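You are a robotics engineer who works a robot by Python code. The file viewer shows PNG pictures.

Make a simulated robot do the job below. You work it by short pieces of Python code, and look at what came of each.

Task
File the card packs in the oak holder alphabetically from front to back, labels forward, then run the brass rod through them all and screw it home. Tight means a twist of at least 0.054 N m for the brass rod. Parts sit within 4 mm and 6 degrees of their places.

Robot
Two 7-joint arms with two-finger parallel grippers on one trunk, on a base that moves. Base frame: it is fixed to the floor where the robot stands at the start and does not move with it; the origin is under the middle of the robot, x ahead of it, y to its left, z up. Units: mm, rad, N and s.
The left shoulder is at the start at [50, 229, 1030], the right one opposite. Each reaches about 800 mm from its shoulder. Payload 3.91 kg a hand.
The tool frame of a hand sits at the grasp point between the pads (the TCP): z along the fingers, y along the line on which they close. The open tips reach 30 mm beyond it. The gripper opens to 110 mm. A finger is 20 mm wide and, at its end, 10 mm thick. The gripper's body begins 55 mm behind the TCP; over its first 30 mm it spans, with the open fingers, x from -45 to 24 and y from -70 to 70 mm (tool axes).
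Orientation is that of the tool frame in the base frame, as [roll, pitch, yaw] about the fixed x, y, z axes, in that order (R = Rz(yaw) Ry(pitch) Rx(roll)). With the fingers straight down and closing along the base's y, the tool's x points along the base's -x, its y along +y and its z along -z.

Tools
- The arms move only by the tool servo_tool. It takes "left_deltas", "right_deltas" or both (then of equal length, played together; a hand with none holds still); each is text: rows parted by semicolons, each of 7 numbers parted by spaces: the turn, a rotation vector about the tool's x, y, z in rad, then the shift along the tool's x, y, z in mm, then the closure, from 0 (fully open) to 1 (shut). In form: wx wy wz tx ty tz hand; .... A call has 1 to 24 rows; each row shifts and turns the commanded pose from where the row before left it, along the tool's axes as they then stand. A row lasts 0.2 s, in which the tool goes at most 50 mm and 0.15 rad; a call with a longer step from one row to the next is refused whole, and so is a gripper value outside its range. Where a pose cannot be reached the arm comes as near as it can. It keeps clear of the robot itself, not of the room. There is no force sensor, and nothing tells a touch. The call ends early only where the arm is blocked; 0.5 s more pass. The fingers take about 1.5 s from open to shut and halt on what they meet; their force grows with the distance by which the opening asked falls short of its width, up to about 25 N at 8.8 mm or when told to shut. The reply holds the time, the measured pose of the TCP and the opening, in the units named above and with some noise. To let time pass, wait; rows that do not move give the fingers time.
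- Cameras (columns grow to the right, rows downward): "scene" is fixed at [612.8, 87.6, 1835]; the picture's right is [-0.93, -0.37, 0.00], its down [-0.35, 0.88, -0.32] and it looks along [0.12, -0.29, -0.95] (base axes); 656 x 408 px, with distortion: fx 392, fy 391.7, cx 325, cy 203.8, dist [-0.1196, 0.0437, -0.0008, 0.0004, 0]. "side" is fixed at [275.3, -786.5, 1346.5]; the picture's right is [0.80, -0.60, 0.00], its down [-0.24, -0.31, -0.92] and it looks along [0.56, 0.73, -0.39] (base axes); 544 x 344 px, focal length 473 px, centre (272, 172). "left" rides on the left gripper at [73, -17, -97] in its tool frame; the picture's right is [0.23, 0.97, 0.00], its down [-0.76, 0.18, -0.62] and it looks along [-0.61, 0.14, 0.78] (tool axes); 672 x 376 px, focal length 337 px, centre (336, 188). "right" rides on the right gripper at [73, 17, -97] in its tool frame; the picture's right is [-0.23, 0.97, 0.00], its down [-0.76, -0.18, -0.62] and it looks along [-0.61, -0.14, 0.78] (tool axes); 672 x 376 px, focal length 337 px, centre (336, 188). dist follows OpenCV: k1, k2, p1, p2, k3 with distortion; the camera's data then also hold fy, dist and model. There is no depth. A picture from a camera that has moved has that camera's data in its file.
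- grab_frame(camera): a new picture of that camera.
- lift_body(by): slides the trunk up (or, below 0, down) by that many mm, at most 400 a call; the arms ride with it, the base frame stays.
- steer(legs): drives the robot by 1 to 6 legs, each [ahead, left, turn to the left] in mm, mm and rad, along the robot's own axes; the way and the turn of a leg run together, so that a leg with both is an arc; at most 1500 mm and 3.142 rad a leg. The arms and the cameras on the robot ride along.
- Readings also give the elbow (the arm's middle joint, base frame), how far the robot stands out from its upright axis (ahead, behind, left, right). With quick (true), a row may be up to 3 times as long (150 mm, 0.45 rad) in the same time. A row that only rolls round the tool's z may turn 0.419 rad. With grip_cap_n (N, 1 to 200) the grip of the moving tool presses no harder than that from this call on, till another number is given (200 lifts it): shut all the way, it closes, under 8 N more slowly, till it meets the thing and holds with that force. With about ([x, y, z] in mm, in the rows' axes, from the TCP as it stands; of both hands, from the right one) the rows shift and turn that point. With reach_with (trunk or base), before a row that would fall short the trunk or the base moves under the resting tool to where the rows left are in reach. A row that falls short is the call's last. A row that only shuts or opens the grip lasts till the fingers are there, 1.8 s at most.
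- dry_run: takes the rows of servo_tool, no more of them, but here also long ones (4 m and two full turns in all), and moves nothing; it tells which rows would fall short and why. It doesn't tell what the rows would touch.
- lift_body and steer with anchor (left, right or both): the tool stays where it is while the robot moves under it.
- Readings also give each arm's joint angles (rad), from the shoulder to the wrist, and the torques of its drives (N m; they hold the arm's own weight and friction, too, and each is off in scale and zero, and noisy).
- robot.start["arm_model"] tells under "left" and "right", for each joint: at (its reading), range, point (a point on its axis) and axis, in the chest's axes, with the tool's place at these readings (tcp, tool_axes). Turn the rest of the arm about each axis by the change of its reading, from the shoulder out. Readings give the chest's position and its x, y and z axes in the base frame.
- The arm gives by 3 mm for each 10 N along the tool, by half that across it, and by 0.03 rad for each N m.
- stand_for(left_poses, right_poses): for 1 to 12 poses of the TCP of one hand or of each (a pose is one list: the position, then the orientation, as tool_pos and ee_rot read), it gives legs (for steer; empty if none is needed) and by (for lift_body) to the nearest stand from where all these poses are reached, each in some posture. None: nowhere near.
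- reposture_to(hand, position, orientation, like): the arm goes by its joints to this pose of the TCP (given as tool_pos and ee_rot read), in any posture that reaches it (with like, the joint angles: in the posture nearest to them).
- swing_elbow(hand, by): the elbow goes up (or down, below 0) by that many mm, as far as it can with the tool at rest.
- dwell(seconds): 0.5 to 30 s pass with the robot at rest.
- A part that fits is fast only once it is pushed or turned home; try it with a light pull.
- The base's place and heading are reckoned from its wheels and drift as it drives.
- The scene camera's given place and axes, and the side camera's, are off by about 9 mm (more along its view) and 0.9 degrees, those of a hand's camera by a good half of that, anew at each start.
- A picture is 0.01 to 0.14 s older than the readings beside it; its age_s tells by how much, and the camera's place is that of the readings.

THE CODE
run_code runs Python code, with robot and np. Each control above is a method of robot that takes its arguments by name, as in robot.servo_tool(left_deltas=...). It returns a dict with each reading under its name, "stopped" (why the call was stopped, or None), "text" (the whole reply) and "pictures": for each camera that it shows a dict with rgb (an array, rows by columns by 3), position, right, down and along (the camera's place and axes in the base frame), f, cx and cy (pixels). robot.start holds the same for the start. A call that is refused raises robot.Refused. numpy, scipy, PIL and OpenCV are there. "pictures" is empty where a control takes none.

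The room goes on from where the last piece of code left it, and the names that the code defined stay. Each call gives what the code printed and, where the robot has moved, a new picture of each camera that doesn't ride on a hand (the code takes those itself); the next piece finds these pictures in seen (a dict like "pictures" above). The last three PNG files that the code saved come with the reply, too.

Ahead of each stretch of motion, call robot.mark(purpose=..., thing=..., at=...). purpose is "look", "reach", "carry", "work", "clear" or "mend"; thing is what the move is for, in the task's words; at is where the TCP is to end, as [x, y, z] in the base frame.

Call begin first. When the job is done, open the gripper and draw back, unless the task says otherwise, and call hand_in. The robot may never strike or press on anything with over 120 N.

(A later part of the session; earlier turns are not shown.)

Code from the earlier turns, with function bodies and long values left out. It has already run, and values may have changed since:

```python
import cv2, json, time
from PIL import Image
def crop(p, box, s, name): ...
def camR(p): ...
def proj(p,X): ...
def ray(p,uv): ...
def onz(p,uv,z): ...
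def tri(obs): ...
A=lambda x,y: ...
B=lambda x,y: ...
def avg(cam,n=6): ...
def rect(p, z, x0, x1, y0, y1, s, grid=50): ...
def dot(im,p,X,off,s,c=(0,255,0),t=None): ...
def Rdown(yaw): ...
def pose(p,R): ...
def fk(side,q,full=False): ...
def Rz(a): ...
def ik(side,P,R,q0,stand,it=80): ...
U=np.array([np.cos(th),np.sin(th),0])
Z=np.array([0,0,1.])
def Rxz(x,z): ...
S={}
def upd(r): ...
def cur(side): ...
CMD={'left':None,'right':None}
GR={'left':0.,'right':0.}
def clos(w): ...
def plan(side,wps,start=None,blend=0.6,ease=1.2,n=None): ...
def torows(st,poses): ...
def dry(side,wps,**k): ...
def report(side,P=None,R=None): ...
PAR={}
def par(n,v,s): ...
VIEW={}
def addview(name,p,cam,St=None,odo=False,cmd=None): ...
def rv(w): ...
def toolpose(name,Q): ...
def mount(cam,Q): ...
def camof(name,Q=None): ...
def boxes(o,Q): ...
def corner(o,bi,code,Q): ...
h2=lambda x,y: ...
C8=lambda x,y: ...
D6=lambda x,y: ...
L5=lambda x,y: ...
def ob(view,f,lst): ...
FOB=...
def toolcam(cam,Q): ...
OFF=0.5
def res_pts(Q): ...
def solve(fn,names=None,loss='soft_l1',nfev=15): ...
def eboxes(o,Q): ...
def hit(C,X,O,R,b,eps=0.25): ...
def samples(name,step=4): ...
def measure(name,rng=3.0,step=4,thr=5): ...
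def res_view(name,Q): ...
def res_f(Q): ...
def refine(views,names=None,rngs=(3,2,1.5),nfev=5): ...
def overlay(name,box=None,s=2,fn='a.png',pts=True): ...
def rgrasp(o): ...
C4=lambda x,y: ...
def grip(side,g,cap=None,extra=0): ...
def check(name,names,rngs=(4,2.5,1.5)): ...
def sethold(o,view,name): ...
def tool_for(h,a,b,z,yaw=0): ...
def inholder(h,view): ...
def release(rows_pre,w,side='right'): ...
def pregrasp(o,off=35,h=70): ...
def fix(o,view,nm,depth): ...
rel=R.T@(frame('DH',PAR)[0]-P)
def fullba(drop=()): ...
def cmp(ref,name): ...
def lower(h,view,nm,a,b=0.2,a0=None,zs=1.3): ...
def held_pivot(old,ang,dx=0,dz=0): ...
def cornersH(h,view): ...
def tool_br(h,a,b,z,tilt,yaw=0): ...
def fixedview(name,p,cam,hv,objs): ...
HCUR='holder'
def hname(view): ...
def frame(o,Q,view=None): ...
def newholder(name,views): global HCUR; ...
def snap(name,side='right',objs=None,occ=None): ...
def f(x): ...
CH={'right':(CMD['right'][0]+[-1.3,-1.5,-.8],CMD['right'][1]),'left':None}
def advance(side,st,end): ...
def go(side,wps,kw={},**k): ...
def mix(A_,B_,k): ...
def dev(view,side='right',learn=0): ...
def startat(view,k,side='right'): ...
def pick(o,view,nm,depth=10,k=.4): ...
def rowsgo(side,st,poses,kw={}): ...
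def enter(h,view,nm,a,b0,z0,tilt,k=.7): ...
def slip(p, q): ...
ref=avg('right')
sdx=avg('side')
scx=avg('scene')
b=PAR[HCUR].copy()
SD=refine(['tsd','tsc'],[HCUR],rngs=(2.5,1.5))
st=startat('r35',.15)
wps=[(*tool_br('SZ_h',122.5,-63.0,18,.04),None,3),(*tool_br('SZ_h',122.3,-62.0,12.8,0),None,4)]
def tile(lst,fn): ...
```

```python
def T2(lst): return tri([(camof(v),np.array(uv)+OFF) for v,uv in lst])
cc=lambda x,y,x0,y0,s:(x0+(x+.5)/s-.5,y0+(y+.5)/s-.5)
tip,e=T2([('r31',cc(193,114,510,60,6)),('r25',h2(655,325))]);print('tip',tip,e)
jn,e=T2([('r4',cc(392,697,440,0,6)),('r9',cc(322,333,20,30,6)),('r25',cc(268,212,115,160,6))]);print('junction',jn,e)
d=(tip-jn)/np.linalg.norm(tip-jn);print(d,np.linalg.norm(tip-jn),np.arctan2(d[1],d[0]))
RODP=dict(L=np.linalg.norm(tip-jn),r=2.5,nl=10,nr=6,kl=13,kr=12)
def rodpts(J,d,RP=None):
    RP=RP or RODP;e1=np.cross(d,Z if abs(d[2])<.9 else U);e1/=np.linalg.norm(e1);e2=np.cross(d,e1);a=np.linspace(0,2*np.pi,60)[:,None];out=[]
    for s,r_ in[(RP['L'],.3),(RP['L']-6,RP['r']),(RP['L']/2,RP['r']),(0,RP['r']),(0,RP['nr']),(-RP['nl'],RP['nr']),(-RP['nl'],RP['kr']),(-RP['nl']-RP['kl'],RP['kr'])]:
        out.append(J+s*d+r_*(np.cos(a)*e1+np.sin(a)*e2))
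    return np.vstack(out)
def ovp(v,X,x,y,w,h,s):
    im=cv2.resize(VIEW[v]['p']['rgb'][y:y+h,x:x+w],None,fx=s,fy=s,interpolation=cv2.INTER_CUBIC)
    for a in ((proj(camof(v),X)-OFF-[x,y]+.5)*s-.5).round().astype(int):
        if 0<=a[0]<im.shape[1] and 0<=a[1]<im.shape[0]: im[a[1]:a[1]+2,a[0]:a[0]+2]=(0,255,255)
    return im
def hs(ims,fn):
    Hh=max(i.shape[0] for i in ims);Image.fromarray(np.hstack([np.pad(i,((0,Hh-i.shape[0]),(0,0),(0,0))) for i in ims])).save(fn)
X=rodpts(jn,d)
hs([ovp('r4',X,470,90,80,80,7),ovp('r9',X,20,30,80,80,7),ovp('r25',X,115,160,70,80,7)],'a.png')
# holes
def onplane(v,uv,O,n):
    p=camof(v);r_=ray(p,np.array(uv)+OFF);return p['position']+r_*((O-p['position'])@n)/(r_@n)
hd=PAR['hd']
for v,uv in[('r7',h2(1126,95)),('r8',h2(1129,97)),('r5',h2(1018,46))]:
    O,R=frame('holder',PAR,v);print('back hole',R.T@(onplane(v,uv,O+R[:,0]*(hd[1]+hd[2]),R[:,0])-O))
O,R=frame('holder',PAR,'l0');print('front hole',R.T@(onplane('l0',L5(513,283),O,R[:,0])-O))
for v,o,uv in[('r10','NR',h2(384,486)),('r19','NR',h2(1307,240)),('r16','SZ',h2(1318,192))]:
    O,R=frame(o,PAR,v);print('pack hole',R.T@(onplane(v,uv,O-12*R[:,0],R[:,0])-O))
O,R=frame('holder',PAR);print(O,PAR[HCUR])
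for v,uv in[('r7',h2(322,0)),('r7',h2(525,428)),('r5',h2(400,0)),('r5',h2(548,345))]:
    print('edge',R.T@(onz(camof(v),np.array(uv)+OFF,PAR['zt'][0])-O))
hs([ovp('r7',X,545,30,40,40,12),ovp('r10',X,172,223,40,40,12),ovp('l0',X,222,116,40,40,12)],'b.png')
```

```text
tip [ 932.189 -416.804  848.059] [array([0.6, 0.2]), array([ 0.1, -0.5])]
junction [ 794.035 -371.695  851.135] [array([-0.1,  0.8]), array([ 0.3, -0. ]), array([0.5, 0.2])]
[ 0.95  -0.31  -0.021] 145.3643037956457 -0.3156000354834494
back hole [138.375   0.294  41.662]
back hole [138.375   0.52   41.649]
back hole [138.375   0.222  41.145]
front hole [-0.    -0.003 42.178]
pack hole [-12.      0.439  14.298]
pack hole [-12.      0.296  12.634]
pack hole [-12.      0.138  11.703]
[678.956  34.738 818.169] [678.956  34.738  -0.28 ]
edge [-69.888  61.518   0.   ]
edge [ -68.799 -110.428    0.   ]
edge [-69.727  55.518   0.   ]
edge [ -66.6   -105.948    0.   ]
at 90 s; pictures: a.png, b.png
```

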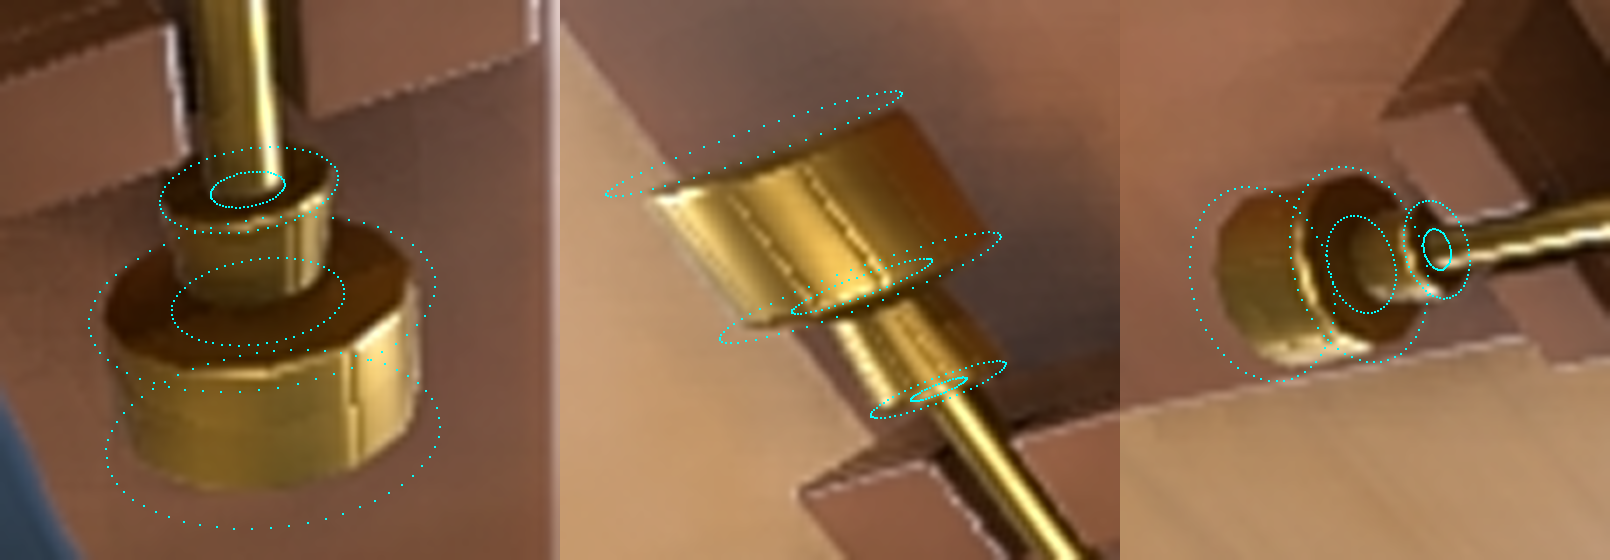

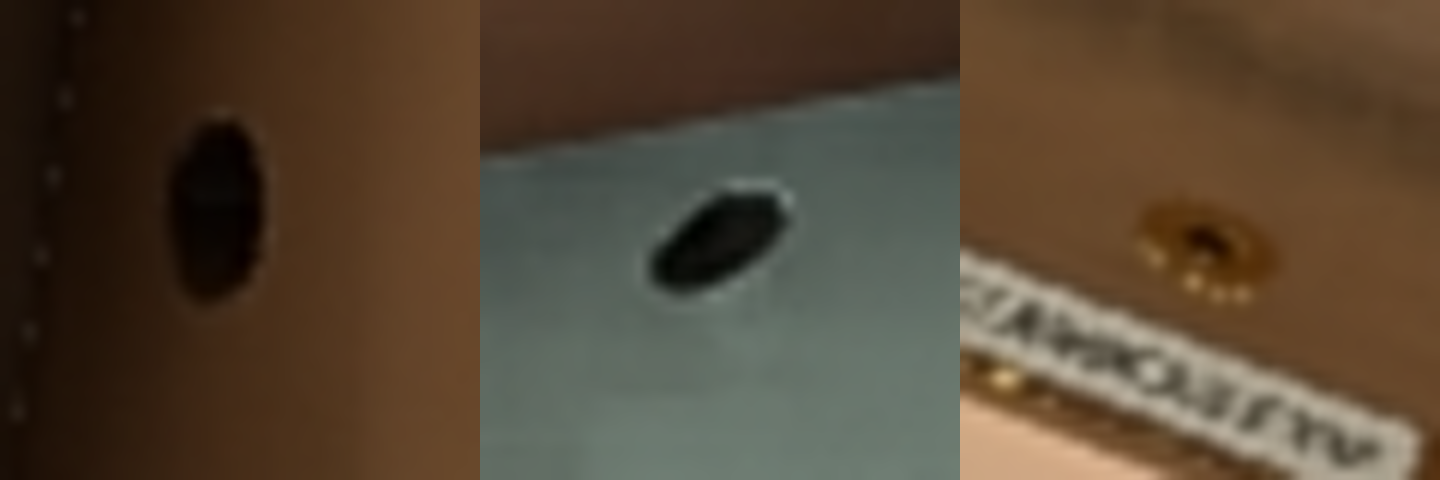

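```python
RODP.update(L=145.5,nl=9,nr=5.2,kl=12,kr=10.5)
dh=np.array([d[0],d[1],0]);dh/=np.linalg.norm(dh)
SG=48
Gs=jn+d*SG;Rr=Rxz(-dh,-Z)
Pg=Gs+Z*20;Pp=Pg+Z*62
st=CH['right']
wps=[(st[0]+45*Z,st[1],clos(32),25),(np.r_[Pp[:2]+[0,60],992],Rr,clos(36)),(Pp,Rr,clos(36),30)]
r=dry('right',wps,start=st,blend=.5)
stand=(230,-152.5,1.033,1129)
O,Rh_=frame('holder',PAR);ax=Rh_[:,0];HOLE=O+41.7*Z
q=np.array(S['right_joint angles'])
for nm,P,R in[('pick',Pg,Rr),('hand',HOLE+ax*(-20-145.5+SG)+20*Z,Rxz(-ax,-Z)),('park',HOLE-50*ax+170*Z,Rxz(-ax,-Z))]:
    o=ik('right',P,R,q,stand);print(nm,*o);q=o[0]
q=np.array(S['left_joint angles'])
for nm,a in[('pre',-255),('take',-203),('home',-38)]:
    o=ik('left',HOLE+ax*a,Rxz(Z,ax),q,stand);print(nm,*o);q=o[0]
```

```text
17 rows: every row is in reach
pick [-0.958  0.767  1.28   1.737 -1.975  1.786 -2.41 ] 0.0 0.0 [-118. -458. -125.] [ 111. -643.  -69.]
hand [ 1.413  0.891 -1.605  2.168 -1.742  1.497 -0.544] 0.0 0.0 [ 258. -457.  -34.] [ 361. -176.  -59.]
park [ 1.952  1.053 -1.701  2.091 -1.308  1.653 -0.793] 0.0 0.0 [ 209. -489.   61.] [ 378. -241.   91.]
pre [ 0.265  0.64  -1.054  2.001 -0.968  0.231 -1.638] 0.0 0.0 [ 127.  400. -247.] [ 277.  141. -269.]
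take [ 0.383  0.502 -1.165  1.904 -1.143  0.149 -1.451] 0.0 0.0 [ 162.  362. -257.] [ 290.   90. -269.]
home [ 0.573  0.002 -1.273  1.407 -1.245  0.083 -1.351] 0.0 0.0 [ 223.  210. -257.] [ 332.  -69. -269.]
at 90 s; pictures: scene, side
```

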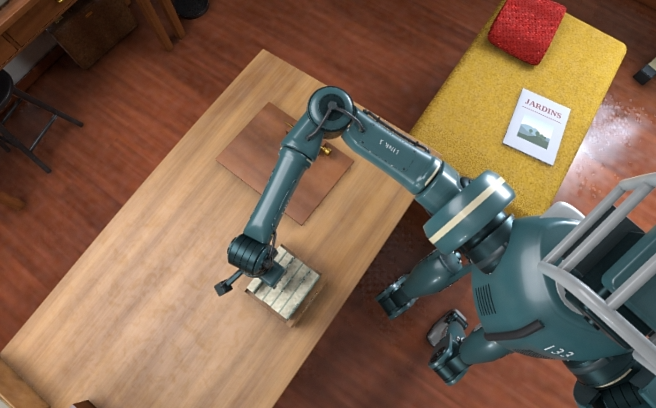

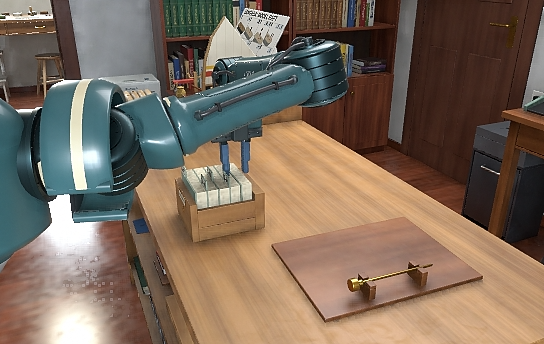

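```python
robot.mark(purpose='reach',thing='brass rod',at=Pg.round().tolist())
r=go('right',wps,start=st,blend=.5)
NOW=['mat','holder','AC2_f','DH2_f','IM2_f','NR2_f','SZ_f']
snap('r38',objs=['mat']);dev('r38',learn=.2)
Image.fromarray(ovp('r38',rodpts(jn,d),0,0,672,376,2)).save('a.png')
```

```text
t=94.2 right pos [ 842.1 -387.3  933.6] w 35.6 q [-1.044  0.834  1.464  1.759 -1.871  1.915 -2.372] elbow [576.0, -495.6, 1028.0] | err [ 2.446 -0.71   1.481] rot [ 0.001  0.001 -0.003]
r38 meas-cmd [1.764 0.139 2.1  ] [ 0.002  0.001 -0.002]
 actual-chain [1.764 0.139 2.1  ] [ 0.002  0.001 -0.002]
at 94 s; pictures: scene, side, a.png
```

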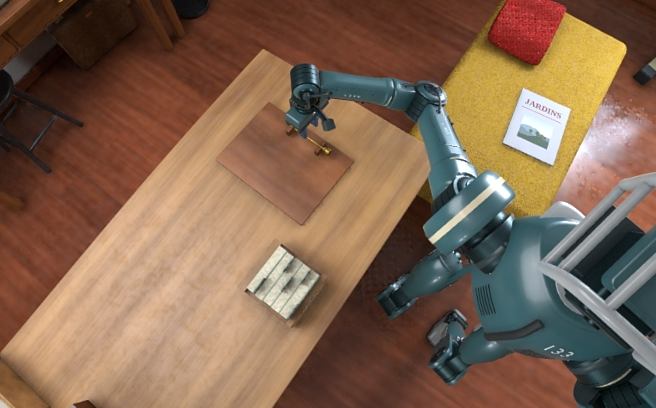

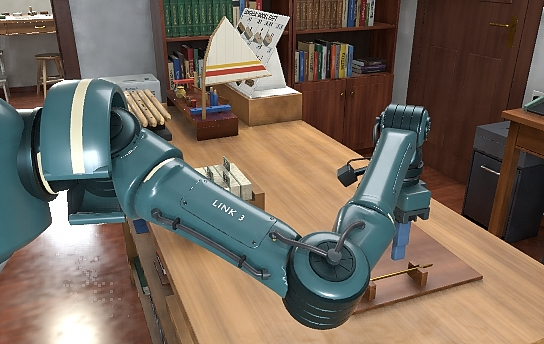

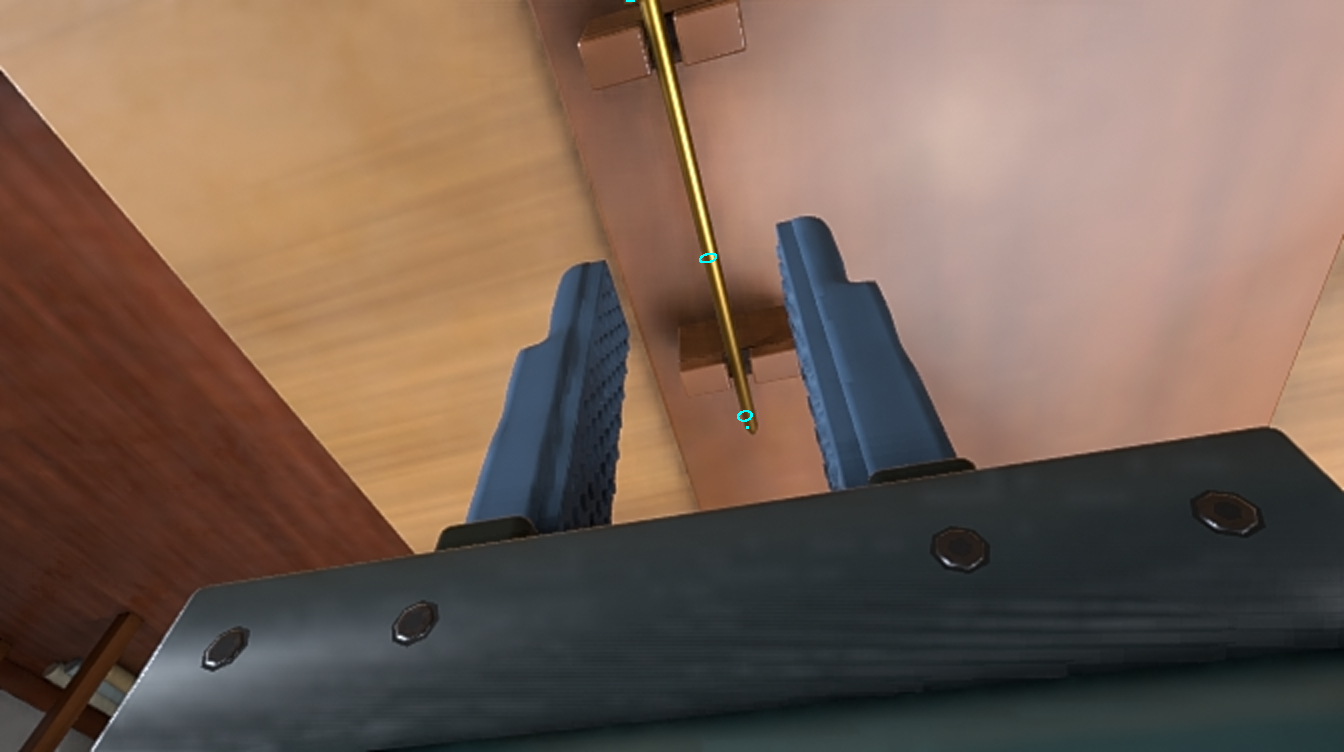

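```python
check('r38',[])
tip,e=T2([('r31',cc(193,114,510,60,6)),('r25',h2(655,325)),('r38',h2(753,434))]);print('tip',tip,e)
d=(tip-jn)/np.linalg.norm(tip-jn);print(d,np.linalg.norm(tip-jn),np.arctan2(d[1],d[0]))
RODP['L']=float(np.linalg.norm(tip-jn))
for uv in[h2(650,3),h2(680,130),h2(712,260)]:
    X=onz(camof('r38'),np.array(uv)+OFF,850.6);print(X,'lateral',np.cross(d,X-jn)[2])
dh=np.array([d[0],d[1],0]);dh/=np.linalg.norm(dh)
Gs=jn+d*SG;Rr=Rxz(-dh,-Z);Pg=Gs+Z*20
st=startat('r38',.5)
r=go('right',[(Pg,Rr,clos(26),16)],start=st)
snap('r39',objs=['mat']);check('r39',[]);dev('r39',learn=.2)
P,R=toolpose('r39',PAR);rel=R.T@(Gs-P);print('shaft in tool',rel)
Image.fromarray(ovp('r39',np.vstack([rodpts(jn,d),jn+np.arange(0,145,5)[:,None]*d]),0,0,672,376,2)).save('a.png')
```

```text
r38 92 med px 0.10; 
  v_r38 [ 0.245  0.783 -1.834 -0.     0.001  0.001] +- [0.67  0.265 0.205 0.001 0.001 0.001] 
tip [ 933.492 -415.16   850.512] [array([-0.5,  1.1]), array([ 0.3, -1. ]), array([-1.1,  0.7])]
[ 0.955 -0.298 -0.004] 146.07458668315576 -0.30212777086776355
[ 796.352 -371.16   850.6  ] lateral 1.2000320890964986
[ 825.602 -380.441  850.6  ] lateral 1.0432875659865672
[ 863.581 -392.096  850.6  ] lateral 1.2163058277164183
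t=95.9 right pos [ 839.2 -387.5  870.5] w 26.3 q [-1.021  0.78   1.29   1.738 -1.932  1.752 -2.407] elbow [561.3, -496.9, 1010.7] | err [-0.66  -1.522 -0.43 ] rot [-0.002  0.003  0.002]
r39 meas-cmd [-0.556 -1.483  0.608] [-0.002  0.003  0.002]
Traceback (most recent call last):
  File "code54", line 12, in <module>
    snap('r39',objs=['mat']);check('r39',[]);dev('r39',learn=.2)
                             ~~~~~^^^^^^^^^^
  File "code16", line 6, in check
    b={n:PAR[n].copy() for n in names};SD=refine([name],['v_'+name]+names,rngs=rngs)
                                          ~~~~~~^^^^^^^^^^^^^^^^^^^^^^^^^^^^^^^^^^^^
  File "code12", line 107, in refine
    for n in views: measure(n,g)
                    ~~~~~~~^^^^^
  File "code12", line 81, in measure
    ou=np.vstack([t['uv'] for t in oth]);oX=np.vstack([t['X'] for t in oth]);ot=np.vstack([t['tg'] for t in oth])
ValueError: need at least one array to concatenate
at 96 s; pictures: scene, side
```

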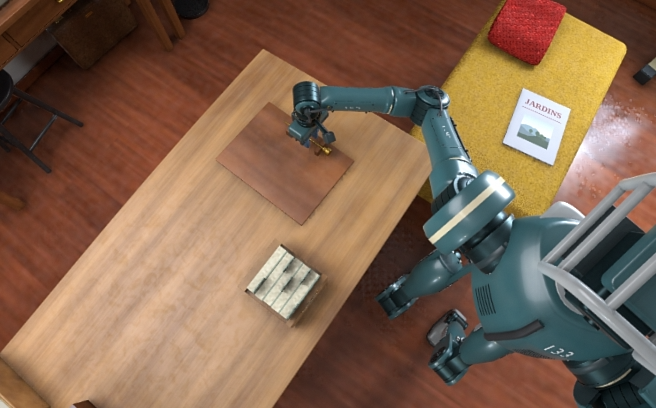

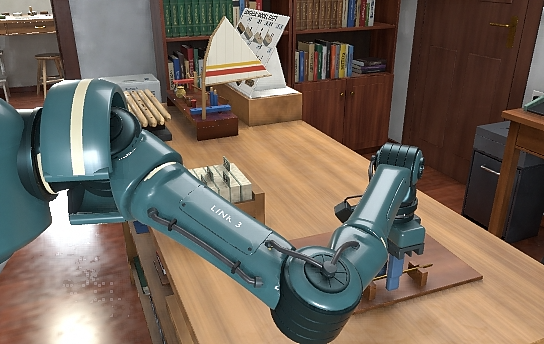

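```python
dev('r39',learn=.2)
P,R=toolpose('r39',PAR);rel=R.T@(Gs-P);print('shaft in tool',rel)
Image.fromarray(ovp('r39',np.vstack([rodpts(jn,d),jn+np.arange(0,145,5)[:,None]*d]),0,0,672,376,2)).save('a.png')
```

```text
actual-chain [ 0.222 -0.997  0.532] [-0.001  0.004  0.001]
shaft in tool [-0.152  1.635 20.604]
at 96 s; pictures: a.png
```

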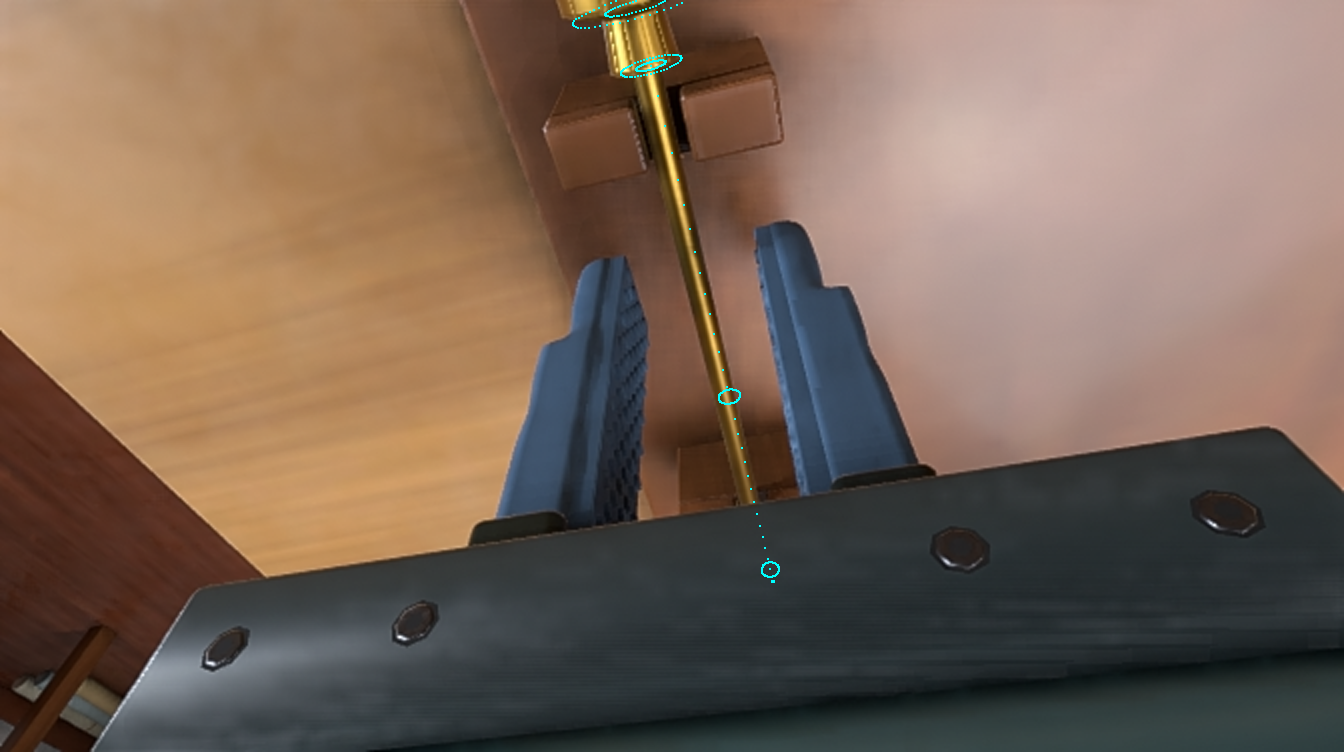

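```python
grip('right',1.0)
refrod=avg('right')
P,R=toolpose('r39',PAR)
RODR=(R.T@(jn-P),R.T@d);RODR[0][1]=0;RODR[1][1]=0;print(RODR)
O,Rh_=frame('holder',PAR);ax=Rh_[:,0];bx=Rh_[:,1];HOLE=O+41.7*Z
def HP(a,b=0,z=0): return HOLE+a*ax+b*bx+z*Z
GAP=22
aR=-GAP-RODP['L']+RODR[0][0];zR=RODR[0][2]
Rt=Rxz(-ax,-Z)
stR=CH['right']
wR=[(stR[0]+35*Z,stR[1],None,18),(HP(150,-210,125),Rt,None,42),(HP(aR-6,-5,128),Rt,None,42),(HP(aR,0,zR),Rt,None,26)]
CH['left']=cur('left');stL=CH['left'];RL=Rxz(Z,ax)
aK=-GAP-RODP['L']-RODP['nl']-RODP['kl'];print(aR,aK)
wL=[(HP(-310,70,50),RL,clos(50),40),(HP(aK-30-32,0,0),RL,clos(46),30)]
def plan2(wL,wR,stL,stR,**k):
    n=max(len(plan('left',wL,start=stL,**k)[1]),len(plan('right',wR,start=stR,**k)[1]))
    return plan('left',wL,start=stL,n=n,**k)[1],plan('right',wR,start=stR,n=n,**k)[1]
pl,pr=plan2(wL,wR,stL,stR);print(len(pl))
r=robot.dry_run(left_deltas='; '.join(torows(stL,pl)),right_deltas='; '.join(torows(stR,pr)));print(r['text'])
for (a_,Ra,_),(b_,Rb,_) in zip(pl,pr): print((Rh_.T@(a_-HOLE)).round(),Ra[:,2].round(2),'| rod tip',(Rh_.T@(b_+Rb@(RODR[0]+RODP['L']*RODR[1])-HOLE)).round())
Image.fromarray(refrod['rgb']).resize((1344,752),Image.BICUBIC).save('a.png')
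```

```text
t=96.7 right pos [ 839.2 -387.5  870.5] w 4.0 q [-1.021  0.78   1.29   1.738 -1.932  1.752 -2.407] elbow [561.3, -496.9, 1010.7] | err [-0.66  -1.522 -0.43 ] rot [-0.002  0.003  0.002]
(array([47.848,  0.   , 20.535]), array([-1.   ,  0.   ,  0.001]))
-120.22643817420204 -189.07458668315576
21
every row is in reach
[-377.  206.  387.] [ 0.02 -0.04 -1.  ] | rod tip [ 368. -363.   -1.]
[-373.  198.  367.] [ 0.06 -0.14 -0.99] | rod tip [ 367. -362.   15.]
[-369.  189.  346.] [ 0.12 -0.23 -0.97] | rod tip [ 357. -348.   31.]
[-365.  181.  325.] [ 0.18 -0.31 -0.93] | rod tip [ 335. -321.   47.]
[-360.  172.  304.] [ 0.25 -0.38 -0.89] | rod tip [ 312. -291.   63.]
[-356.  163.  282.] [ 0.32 -0.45 -0.84] | rod tip [ 288. -261.   78.]
[-352.  155.  261.] [ 0.39 -0.5  -0.77] | rod tip [ 265. -231.   93.]
[-348.  146.  239.] [ 0.46 -0.54 -0.71] | rod tip [ 237. -203.  103.]
[-343.  138.  218.] [ 0.54 -0.56 -0.63] | rod tip [ 206. -179.  105.]
[-339.  129.  197.] [ 0.61 -0.57 -0.55] | rod tip [ 173. -154.  105.]
[-335.  120.  175.] [ 0.68 -0.57 -0.47] | rod tip [ 140. -130.  105.]
[-331.  112.  154.] [ 0.74 -0.55 -0.38] | rod tip [ 108. -106.  106.]
[-326.  103.  133.] [ 0.8  -0.52 -0.3 ] | rod tip [ 75. -81. 106.]
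[-322.   95.  111.] [ 0.86 -0.47 -0.22] | rod tip [ 42. -57. 106.]
[-318.   86.   90.] [ 0.9  -0.41 -0.14] | rod tip [  9. -33. 107.]
[-313.   77.   69.] [ 0.94 -0.34 -0.06] | rod tip [-17. -12. 103.]
[-306.   66.   50.] [ 0.96 -0.28 -0.  ] | rod tip [-26.  -4.  85.]
[-291.   48.   34.] [ 0.96 -0.28 -0.  ] | rod tip [-25.  -3.  60.]
[-275.   28.   20.] [ 0.96 -0.28 -0.  ] | rod tip [-24.  -2.  35.]
[-259.    9.    7.] [ 0.96 -0.28 -0.  ] | rod tip [-23.  -1.  12.]
[-251.    0.    0.] [ 0.96 -0.28 -0.  ] | rod tip [-22.   0.  -0.]
at 97 s; pictures: scene, side, a.png
```

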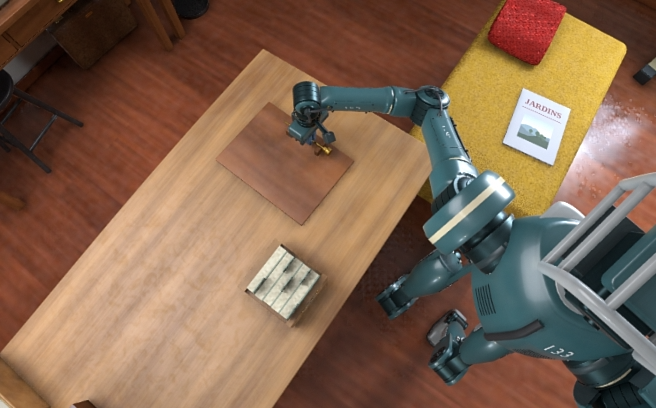

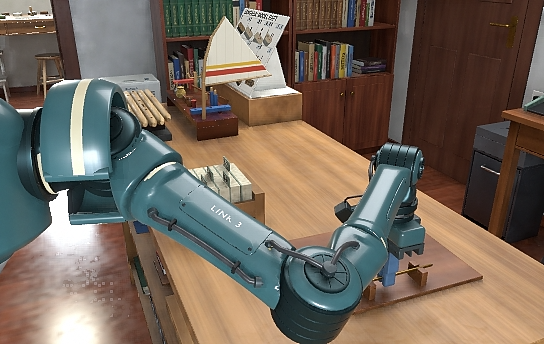

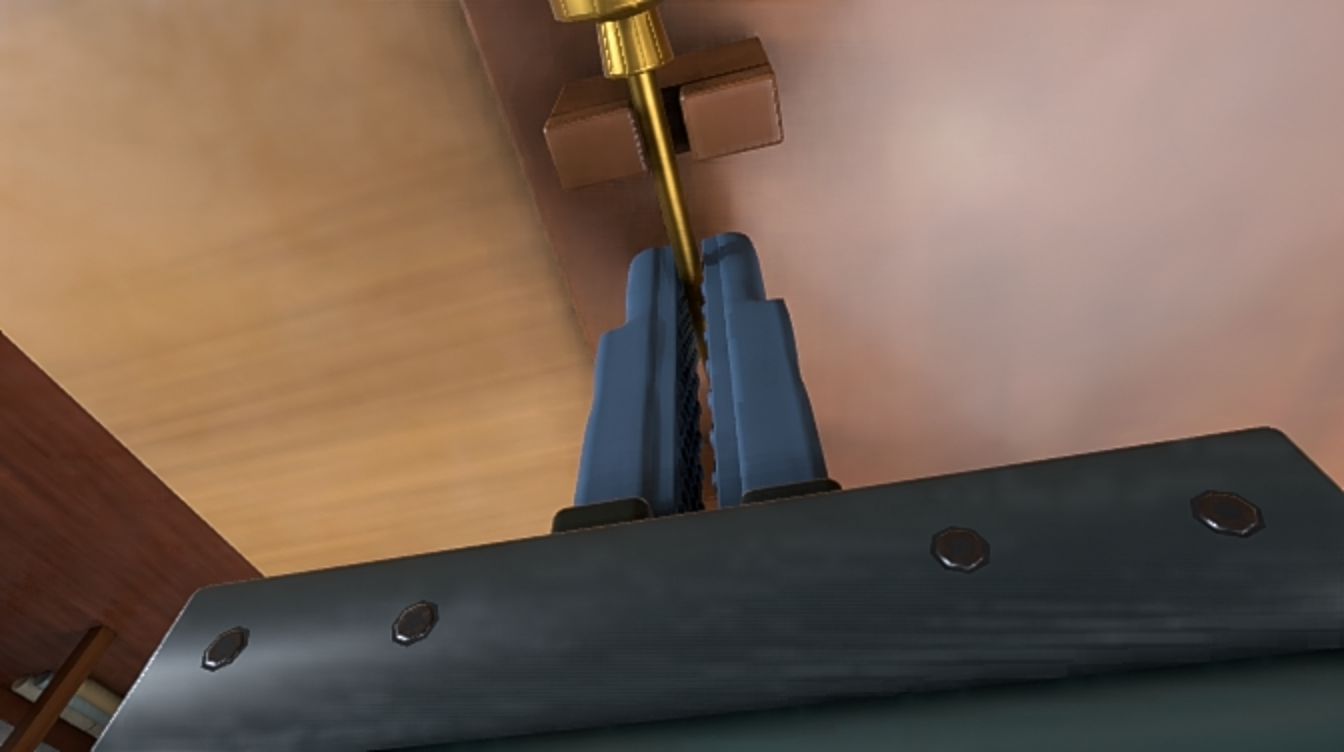

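```python
def go2(pl,pr,stL,stR,kw={}):
    r=upd(robot.servo_tool(left_deltas='; '.join(torows(stL,pl)),right_deltas='; '.join(torows(stR,pr)),**kw))
    if r.get('stopped'): print(r['text'])
    for side,st,ps in(('left',stL,pl),('right',stR,pr)):
        GR[side]=ps[-1][2];CMD[side]=ps[-1][:2];advance(side,st,CMD[side]);report(side,*CMD[side])
    return r
robot.mark(purpose='carry',thing='brass rod',at=wR[-1][0].round().tolist())
r=go2(pl,pr,stL,stR)
print(r['text'])
snap('r40',objs=['holder']);snap('l40','left',objs=NOW[1:])
overlay('l40',None,2,'a.png');Image.fromarray(VIEW['r40']['p']['rgb']).resize((1344,752),Image.BICUBIC).save('b.png')
```

```text
t=101.4 left pos [438.2 104.5 857.9] w 46.1 q [ 0.435  0.686 -1.253  1.991 -0.25   0.143 -2.274] elbow [-41.5, 198.0, 897.5] | err [ 0.573  0.487 -1.969] rot [-0.002 -0.001 -0.001]
t=101.4 right pos [563.7  68.  880.8] w 4.0 q [-1.115  2.433  0.84   2.169 -1.497  1.037 -0.511] elbow [731.0, -129.7, 1221.9] | err [0.304 0.09  0.395] rot [-0.003  0.004 -0.004]
time_s: 101.4
left_tool_pos: [438.2, 104.5, 857.9]
left_ee_rot: [0.751, -1.569, 2.11]
left_width: 46.1
left_joint angles: [0.435, 0.686, -1.253, 1.991, -0.25, 0.143, -2.274]
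left_joint torques: [6.43, 0.34, 4.54, 5.55, 0.15, 0.46, 0.15]
left_elbow: [-41.5, 198.0, 897.5]
right_tool_pos: [563.7, 68.0, 880.8]
right_ee_rot: [-3.138, -0.003, 2.858]
right_width: 4.0
right_joint angles: [-1.115, 2.433, 0.84, 2.169, -1.497, 1.037, -0.511]
right_joint torques: [11.46, 0.88, 4.56, -0.37, -0.02, -0.03, -0.04]
right_elbow: [731.0, -129.7, 1221.9]
left joints allow a turn about the tool's z of: [1.571, -6.283]
right joints allow a turn about the tool's z of: [3.491, -2.443]
trunk travel left (down, up): [-349.0, 154.0]
robot x, y, heading: [228.3, -150.4, 1.033]
stands out: [421.0, 295.0, 477.0, 491.0]
chest position: [229.4, -152.0, 1126.3]
chest axes: [[0.5118, 0.8591, -0.0001], [-0.8591, 0.5118, -0.0001], [0.0, 0.0002, 1.0]]
r40 meas-cmd [0.532 0.114 0.892] [-0.002  0.005 -0.004]
l40 meas-cmd [ 0.575  0.771 -0.905] [-0.001 -0.002 -0.001]
at 101 s; pictures: scene, side, a.png, b.png
```

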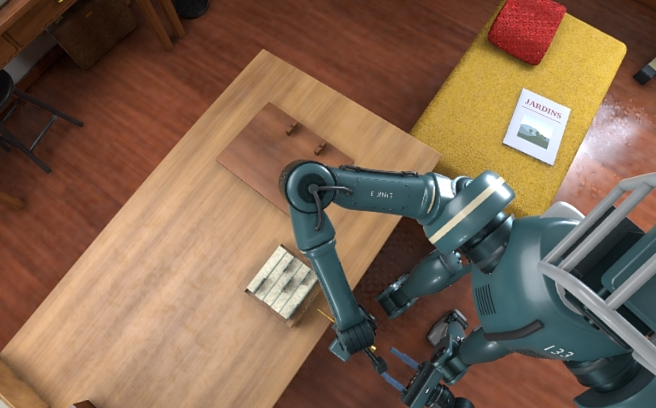

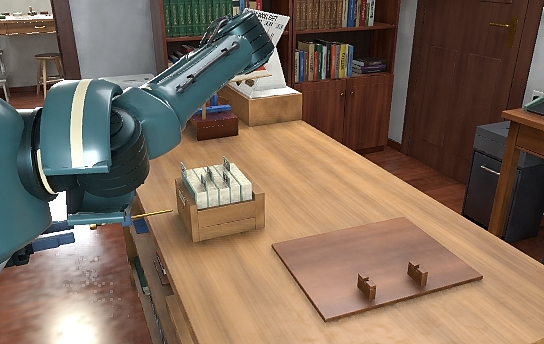

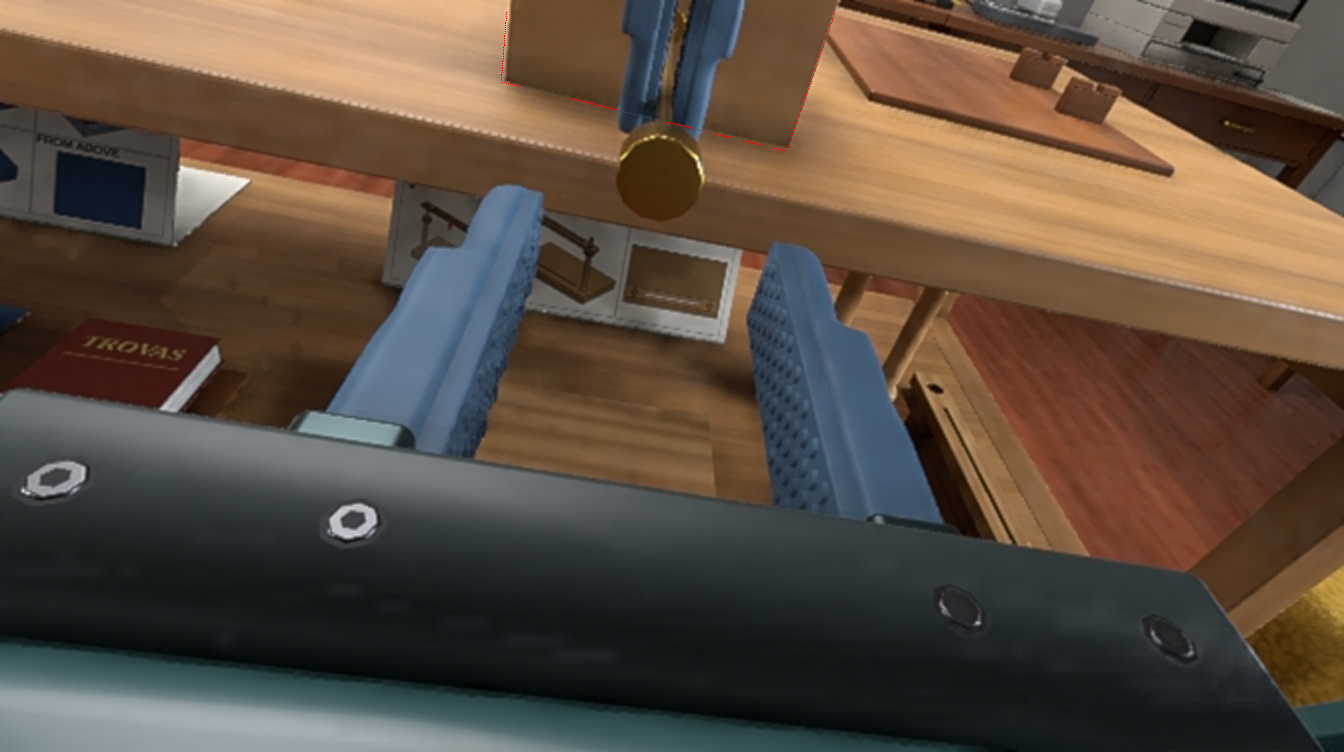

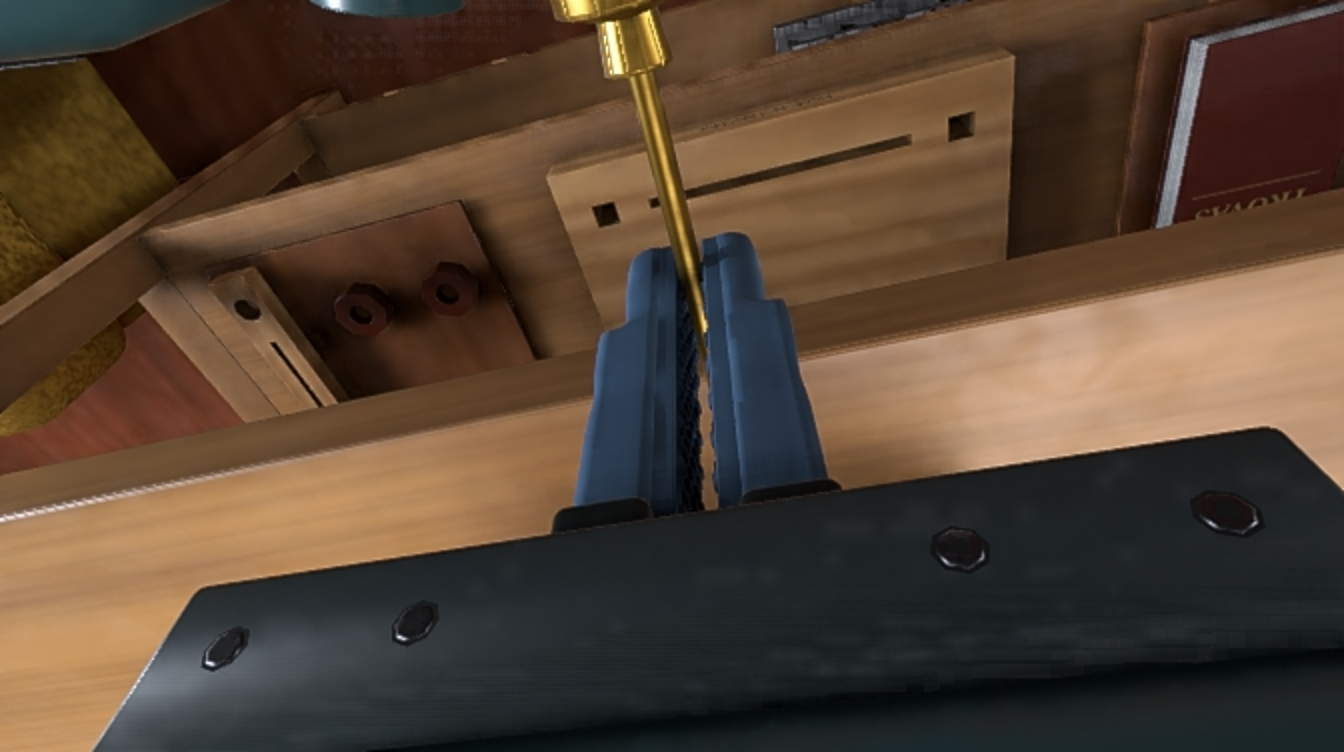

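```python
VIEW['l40']['objs']=['holder','mat'];VIEW['l40']['occ']=[]
FOB+=[('left',46.1,h2(772,243),1,1),('left',46.1,h2(748,318),-1,1),('left',46.1,h2(542,193),1,-1)]
b=PAR['left'].copy()
SD=refine(['l0','l40'],['left','odo','v_l0','v_l40'],rngs=(3,2,1.5))
print(b,PAR['left'],SD['left'],PAR['v_l40'],res_f(PAR).reshape(-1,2)[4:]*.7)
def rod_from_right(view):
    P,R=toolpose(view,PAR);return P+R@RODR[0],R@RODR[1]
J,dd=rod_from_right('r40')
P,R=toolpose('l40',PAR);print('junction in left tool',R.T@(J-P),R.T@dd,' tip in holder',Rh_.T@(J+RODP['L']*dd-HOLE))
overlay('l40',(220,0,620,130),3,'a.png')
Image.fromarray(ovp('l40',rodpts(J,dd),290,0,90,120,8)).save('b.png')
addview('sd40',avg('side'),'side');addview('sc40',avg('scene'),'scene')
hs([ovp('sd40',rodpts(J,dd),70,180,120,70,7),ovp('sc40',rodpts(J,dd),300,295,100,100,7)],'c.png');del VIEW['sd40'],VIEW['sc40']
```

```text
l0 135 med px 0.07; l40 90 med px 0.10; 
[-5.054  5.537  1.934  0.005  0.002 -0.003] [-5.574  6.554  0.794  0.008  0.006  0.006] [0.246 0.349 0.392 0.002 0.001 0.001] [-1.671  0.525 -0.897  0.    -0.     0.   ] [[ 0.422  0.015]
 [ 1.127 -0.237]
 [ 0.139 -2.558]
 [-0.216 -1.827]
 [-0.562 -0.242]
 [-1.186 -1.934]
 [ 2.508  0.749]]
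junction in left tool [ 2.657  0.548 84.815] [-0.008  0.004  1.   ]  tip in holder [-21.608  -0.203   0.282]
at 101 s; pictures: a.png, b.png, c.png
```

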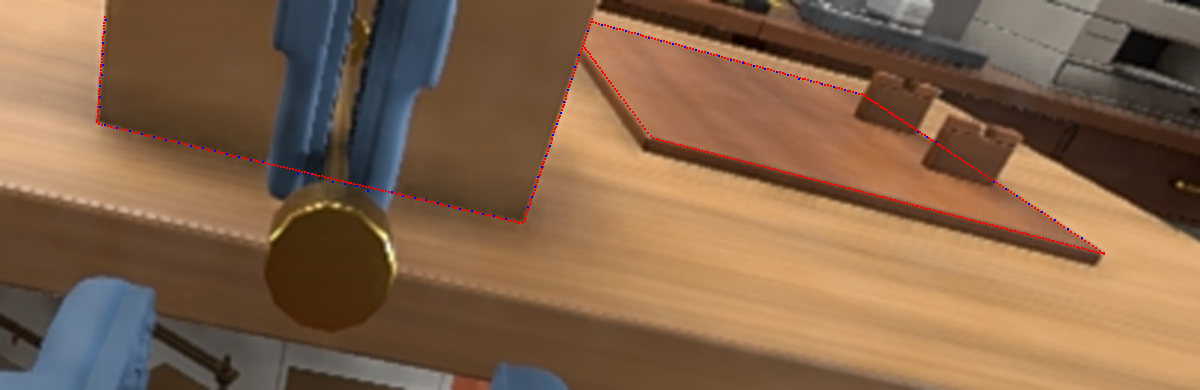

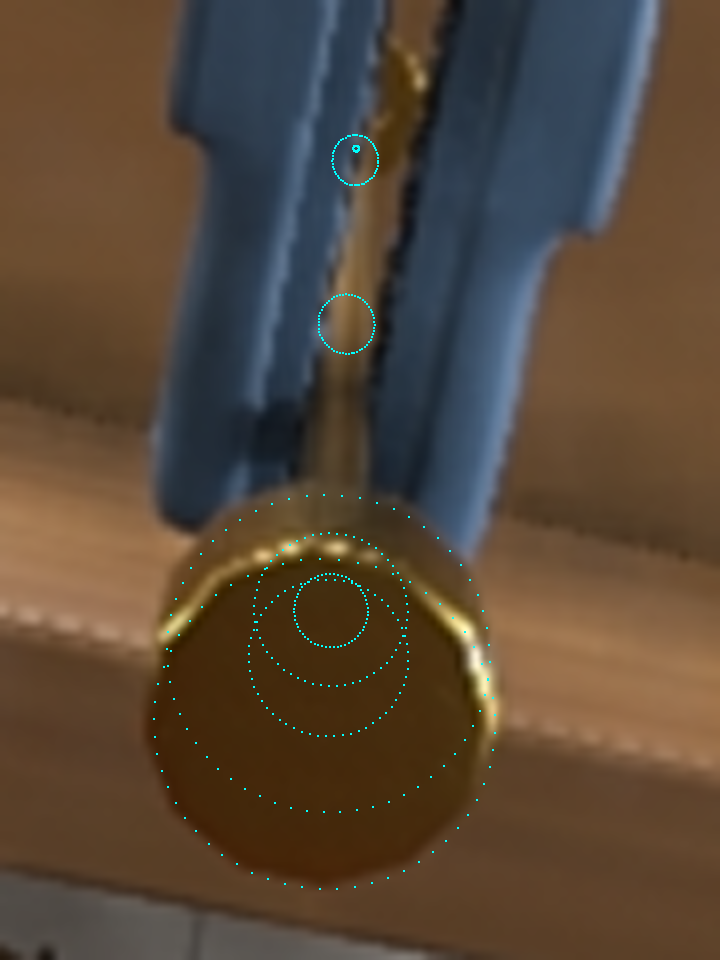

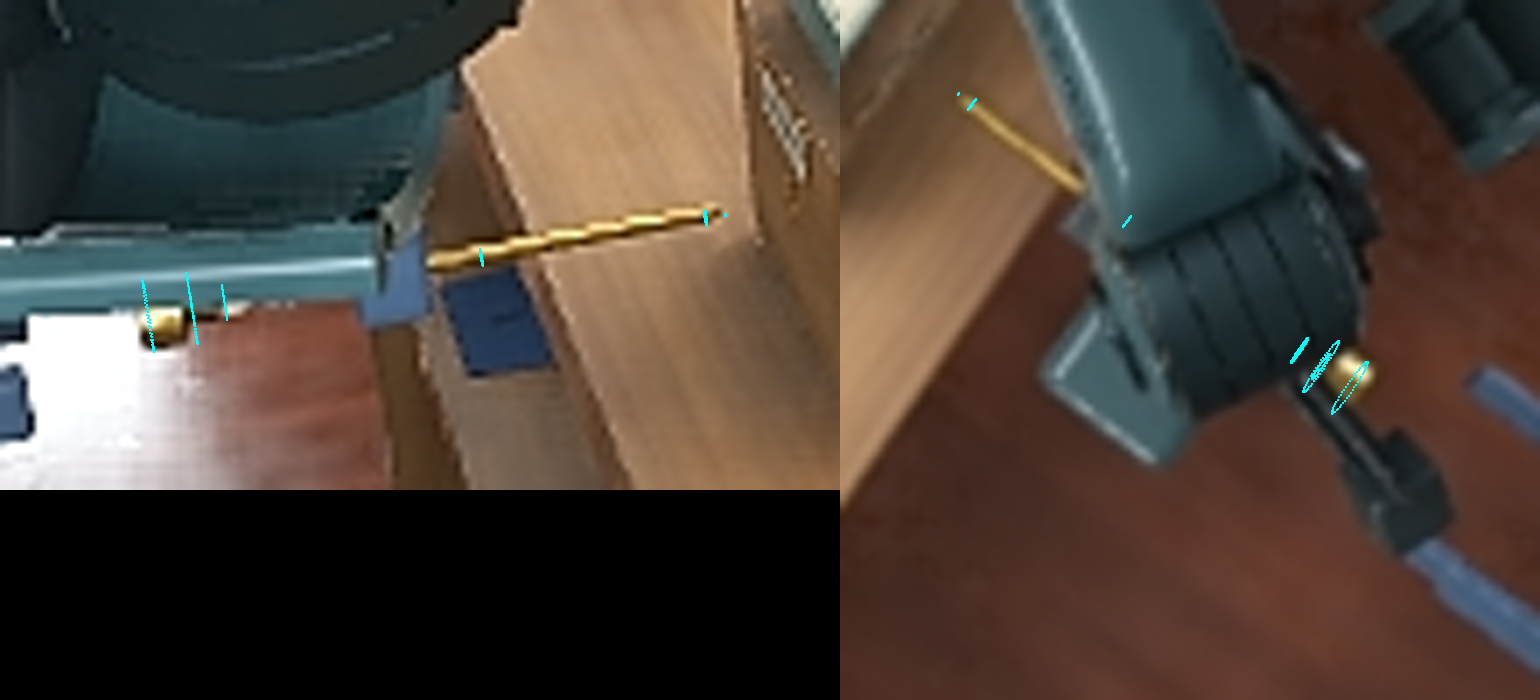

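```python
ZJ=37.5
Pt=J-dd*ZJ+0.3*Z;Rt_=Rxz(Z,ax)
st=startat('l40',.6,'left')
robot.mark(purpose='reach',thing='brass rod',at=Pt.round().tolist())
r=go('left',[(Pt-dd*22,Rt_,clos(40),16),(Pt,Rt_,clos(36),12)],start=st,blend=.3)
snap('l41','left',objs=['holder','mat']);check('l41',[]);dev('l41','left',learn=.3)
snap('r41',objs=[]);J,dd=rod_from_right('r41')
P,R=toolpose('l41',PAR);print('junction in left tool',R.T@(J-P),R.T@dd)
X=np.vstack([rodpts(J,dd)])
hs([ovp('l41',X,270,0,130,180,5),ovp('l41',rodpts(P+R@[0,0,ZJ],R[:,2]),270,0,130,180,5)],'a.png')
Image.fromarray(VIEW['r41']['p']['rgb']).resize((1344,752),Image.BICUBIC).save('b.png')
```

```text
t=102.9 left pos [484.5  91.3 860.1] w 36.0 q [ 0.513  0.543 -1.312  1.913 -0.269  0.063 -2.248] elbow [8.0, 198.6, 889.3] | err [ 2.616 -0.541 -1.364] rot [ 0.006  0.001 -0.002]
l41 meas-cmd [ 1.384  0.252 -0.771] [ 0.006 -0.    -0.001]
l41 95 med px 0.08; 
  v_l41 [-1.486 -0.18  -0.404  0.001 -0.     0.   ] +- [0.282 0.223 0.22  0.001 0.001 0.001] 
 actual-chain [-0.767  0.841 -2.179] [ 0.006 -0.002 -0.002]
r41 meas-cmd [ 0.694 -0.086  1.298] [-0.002  0.006 -0.004]
junction in left tool [ 1.159  0.277 37.809] [-0.005  0.003  1.   ]
at 103 s; pictures: scene, side, a.png, b.png
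```

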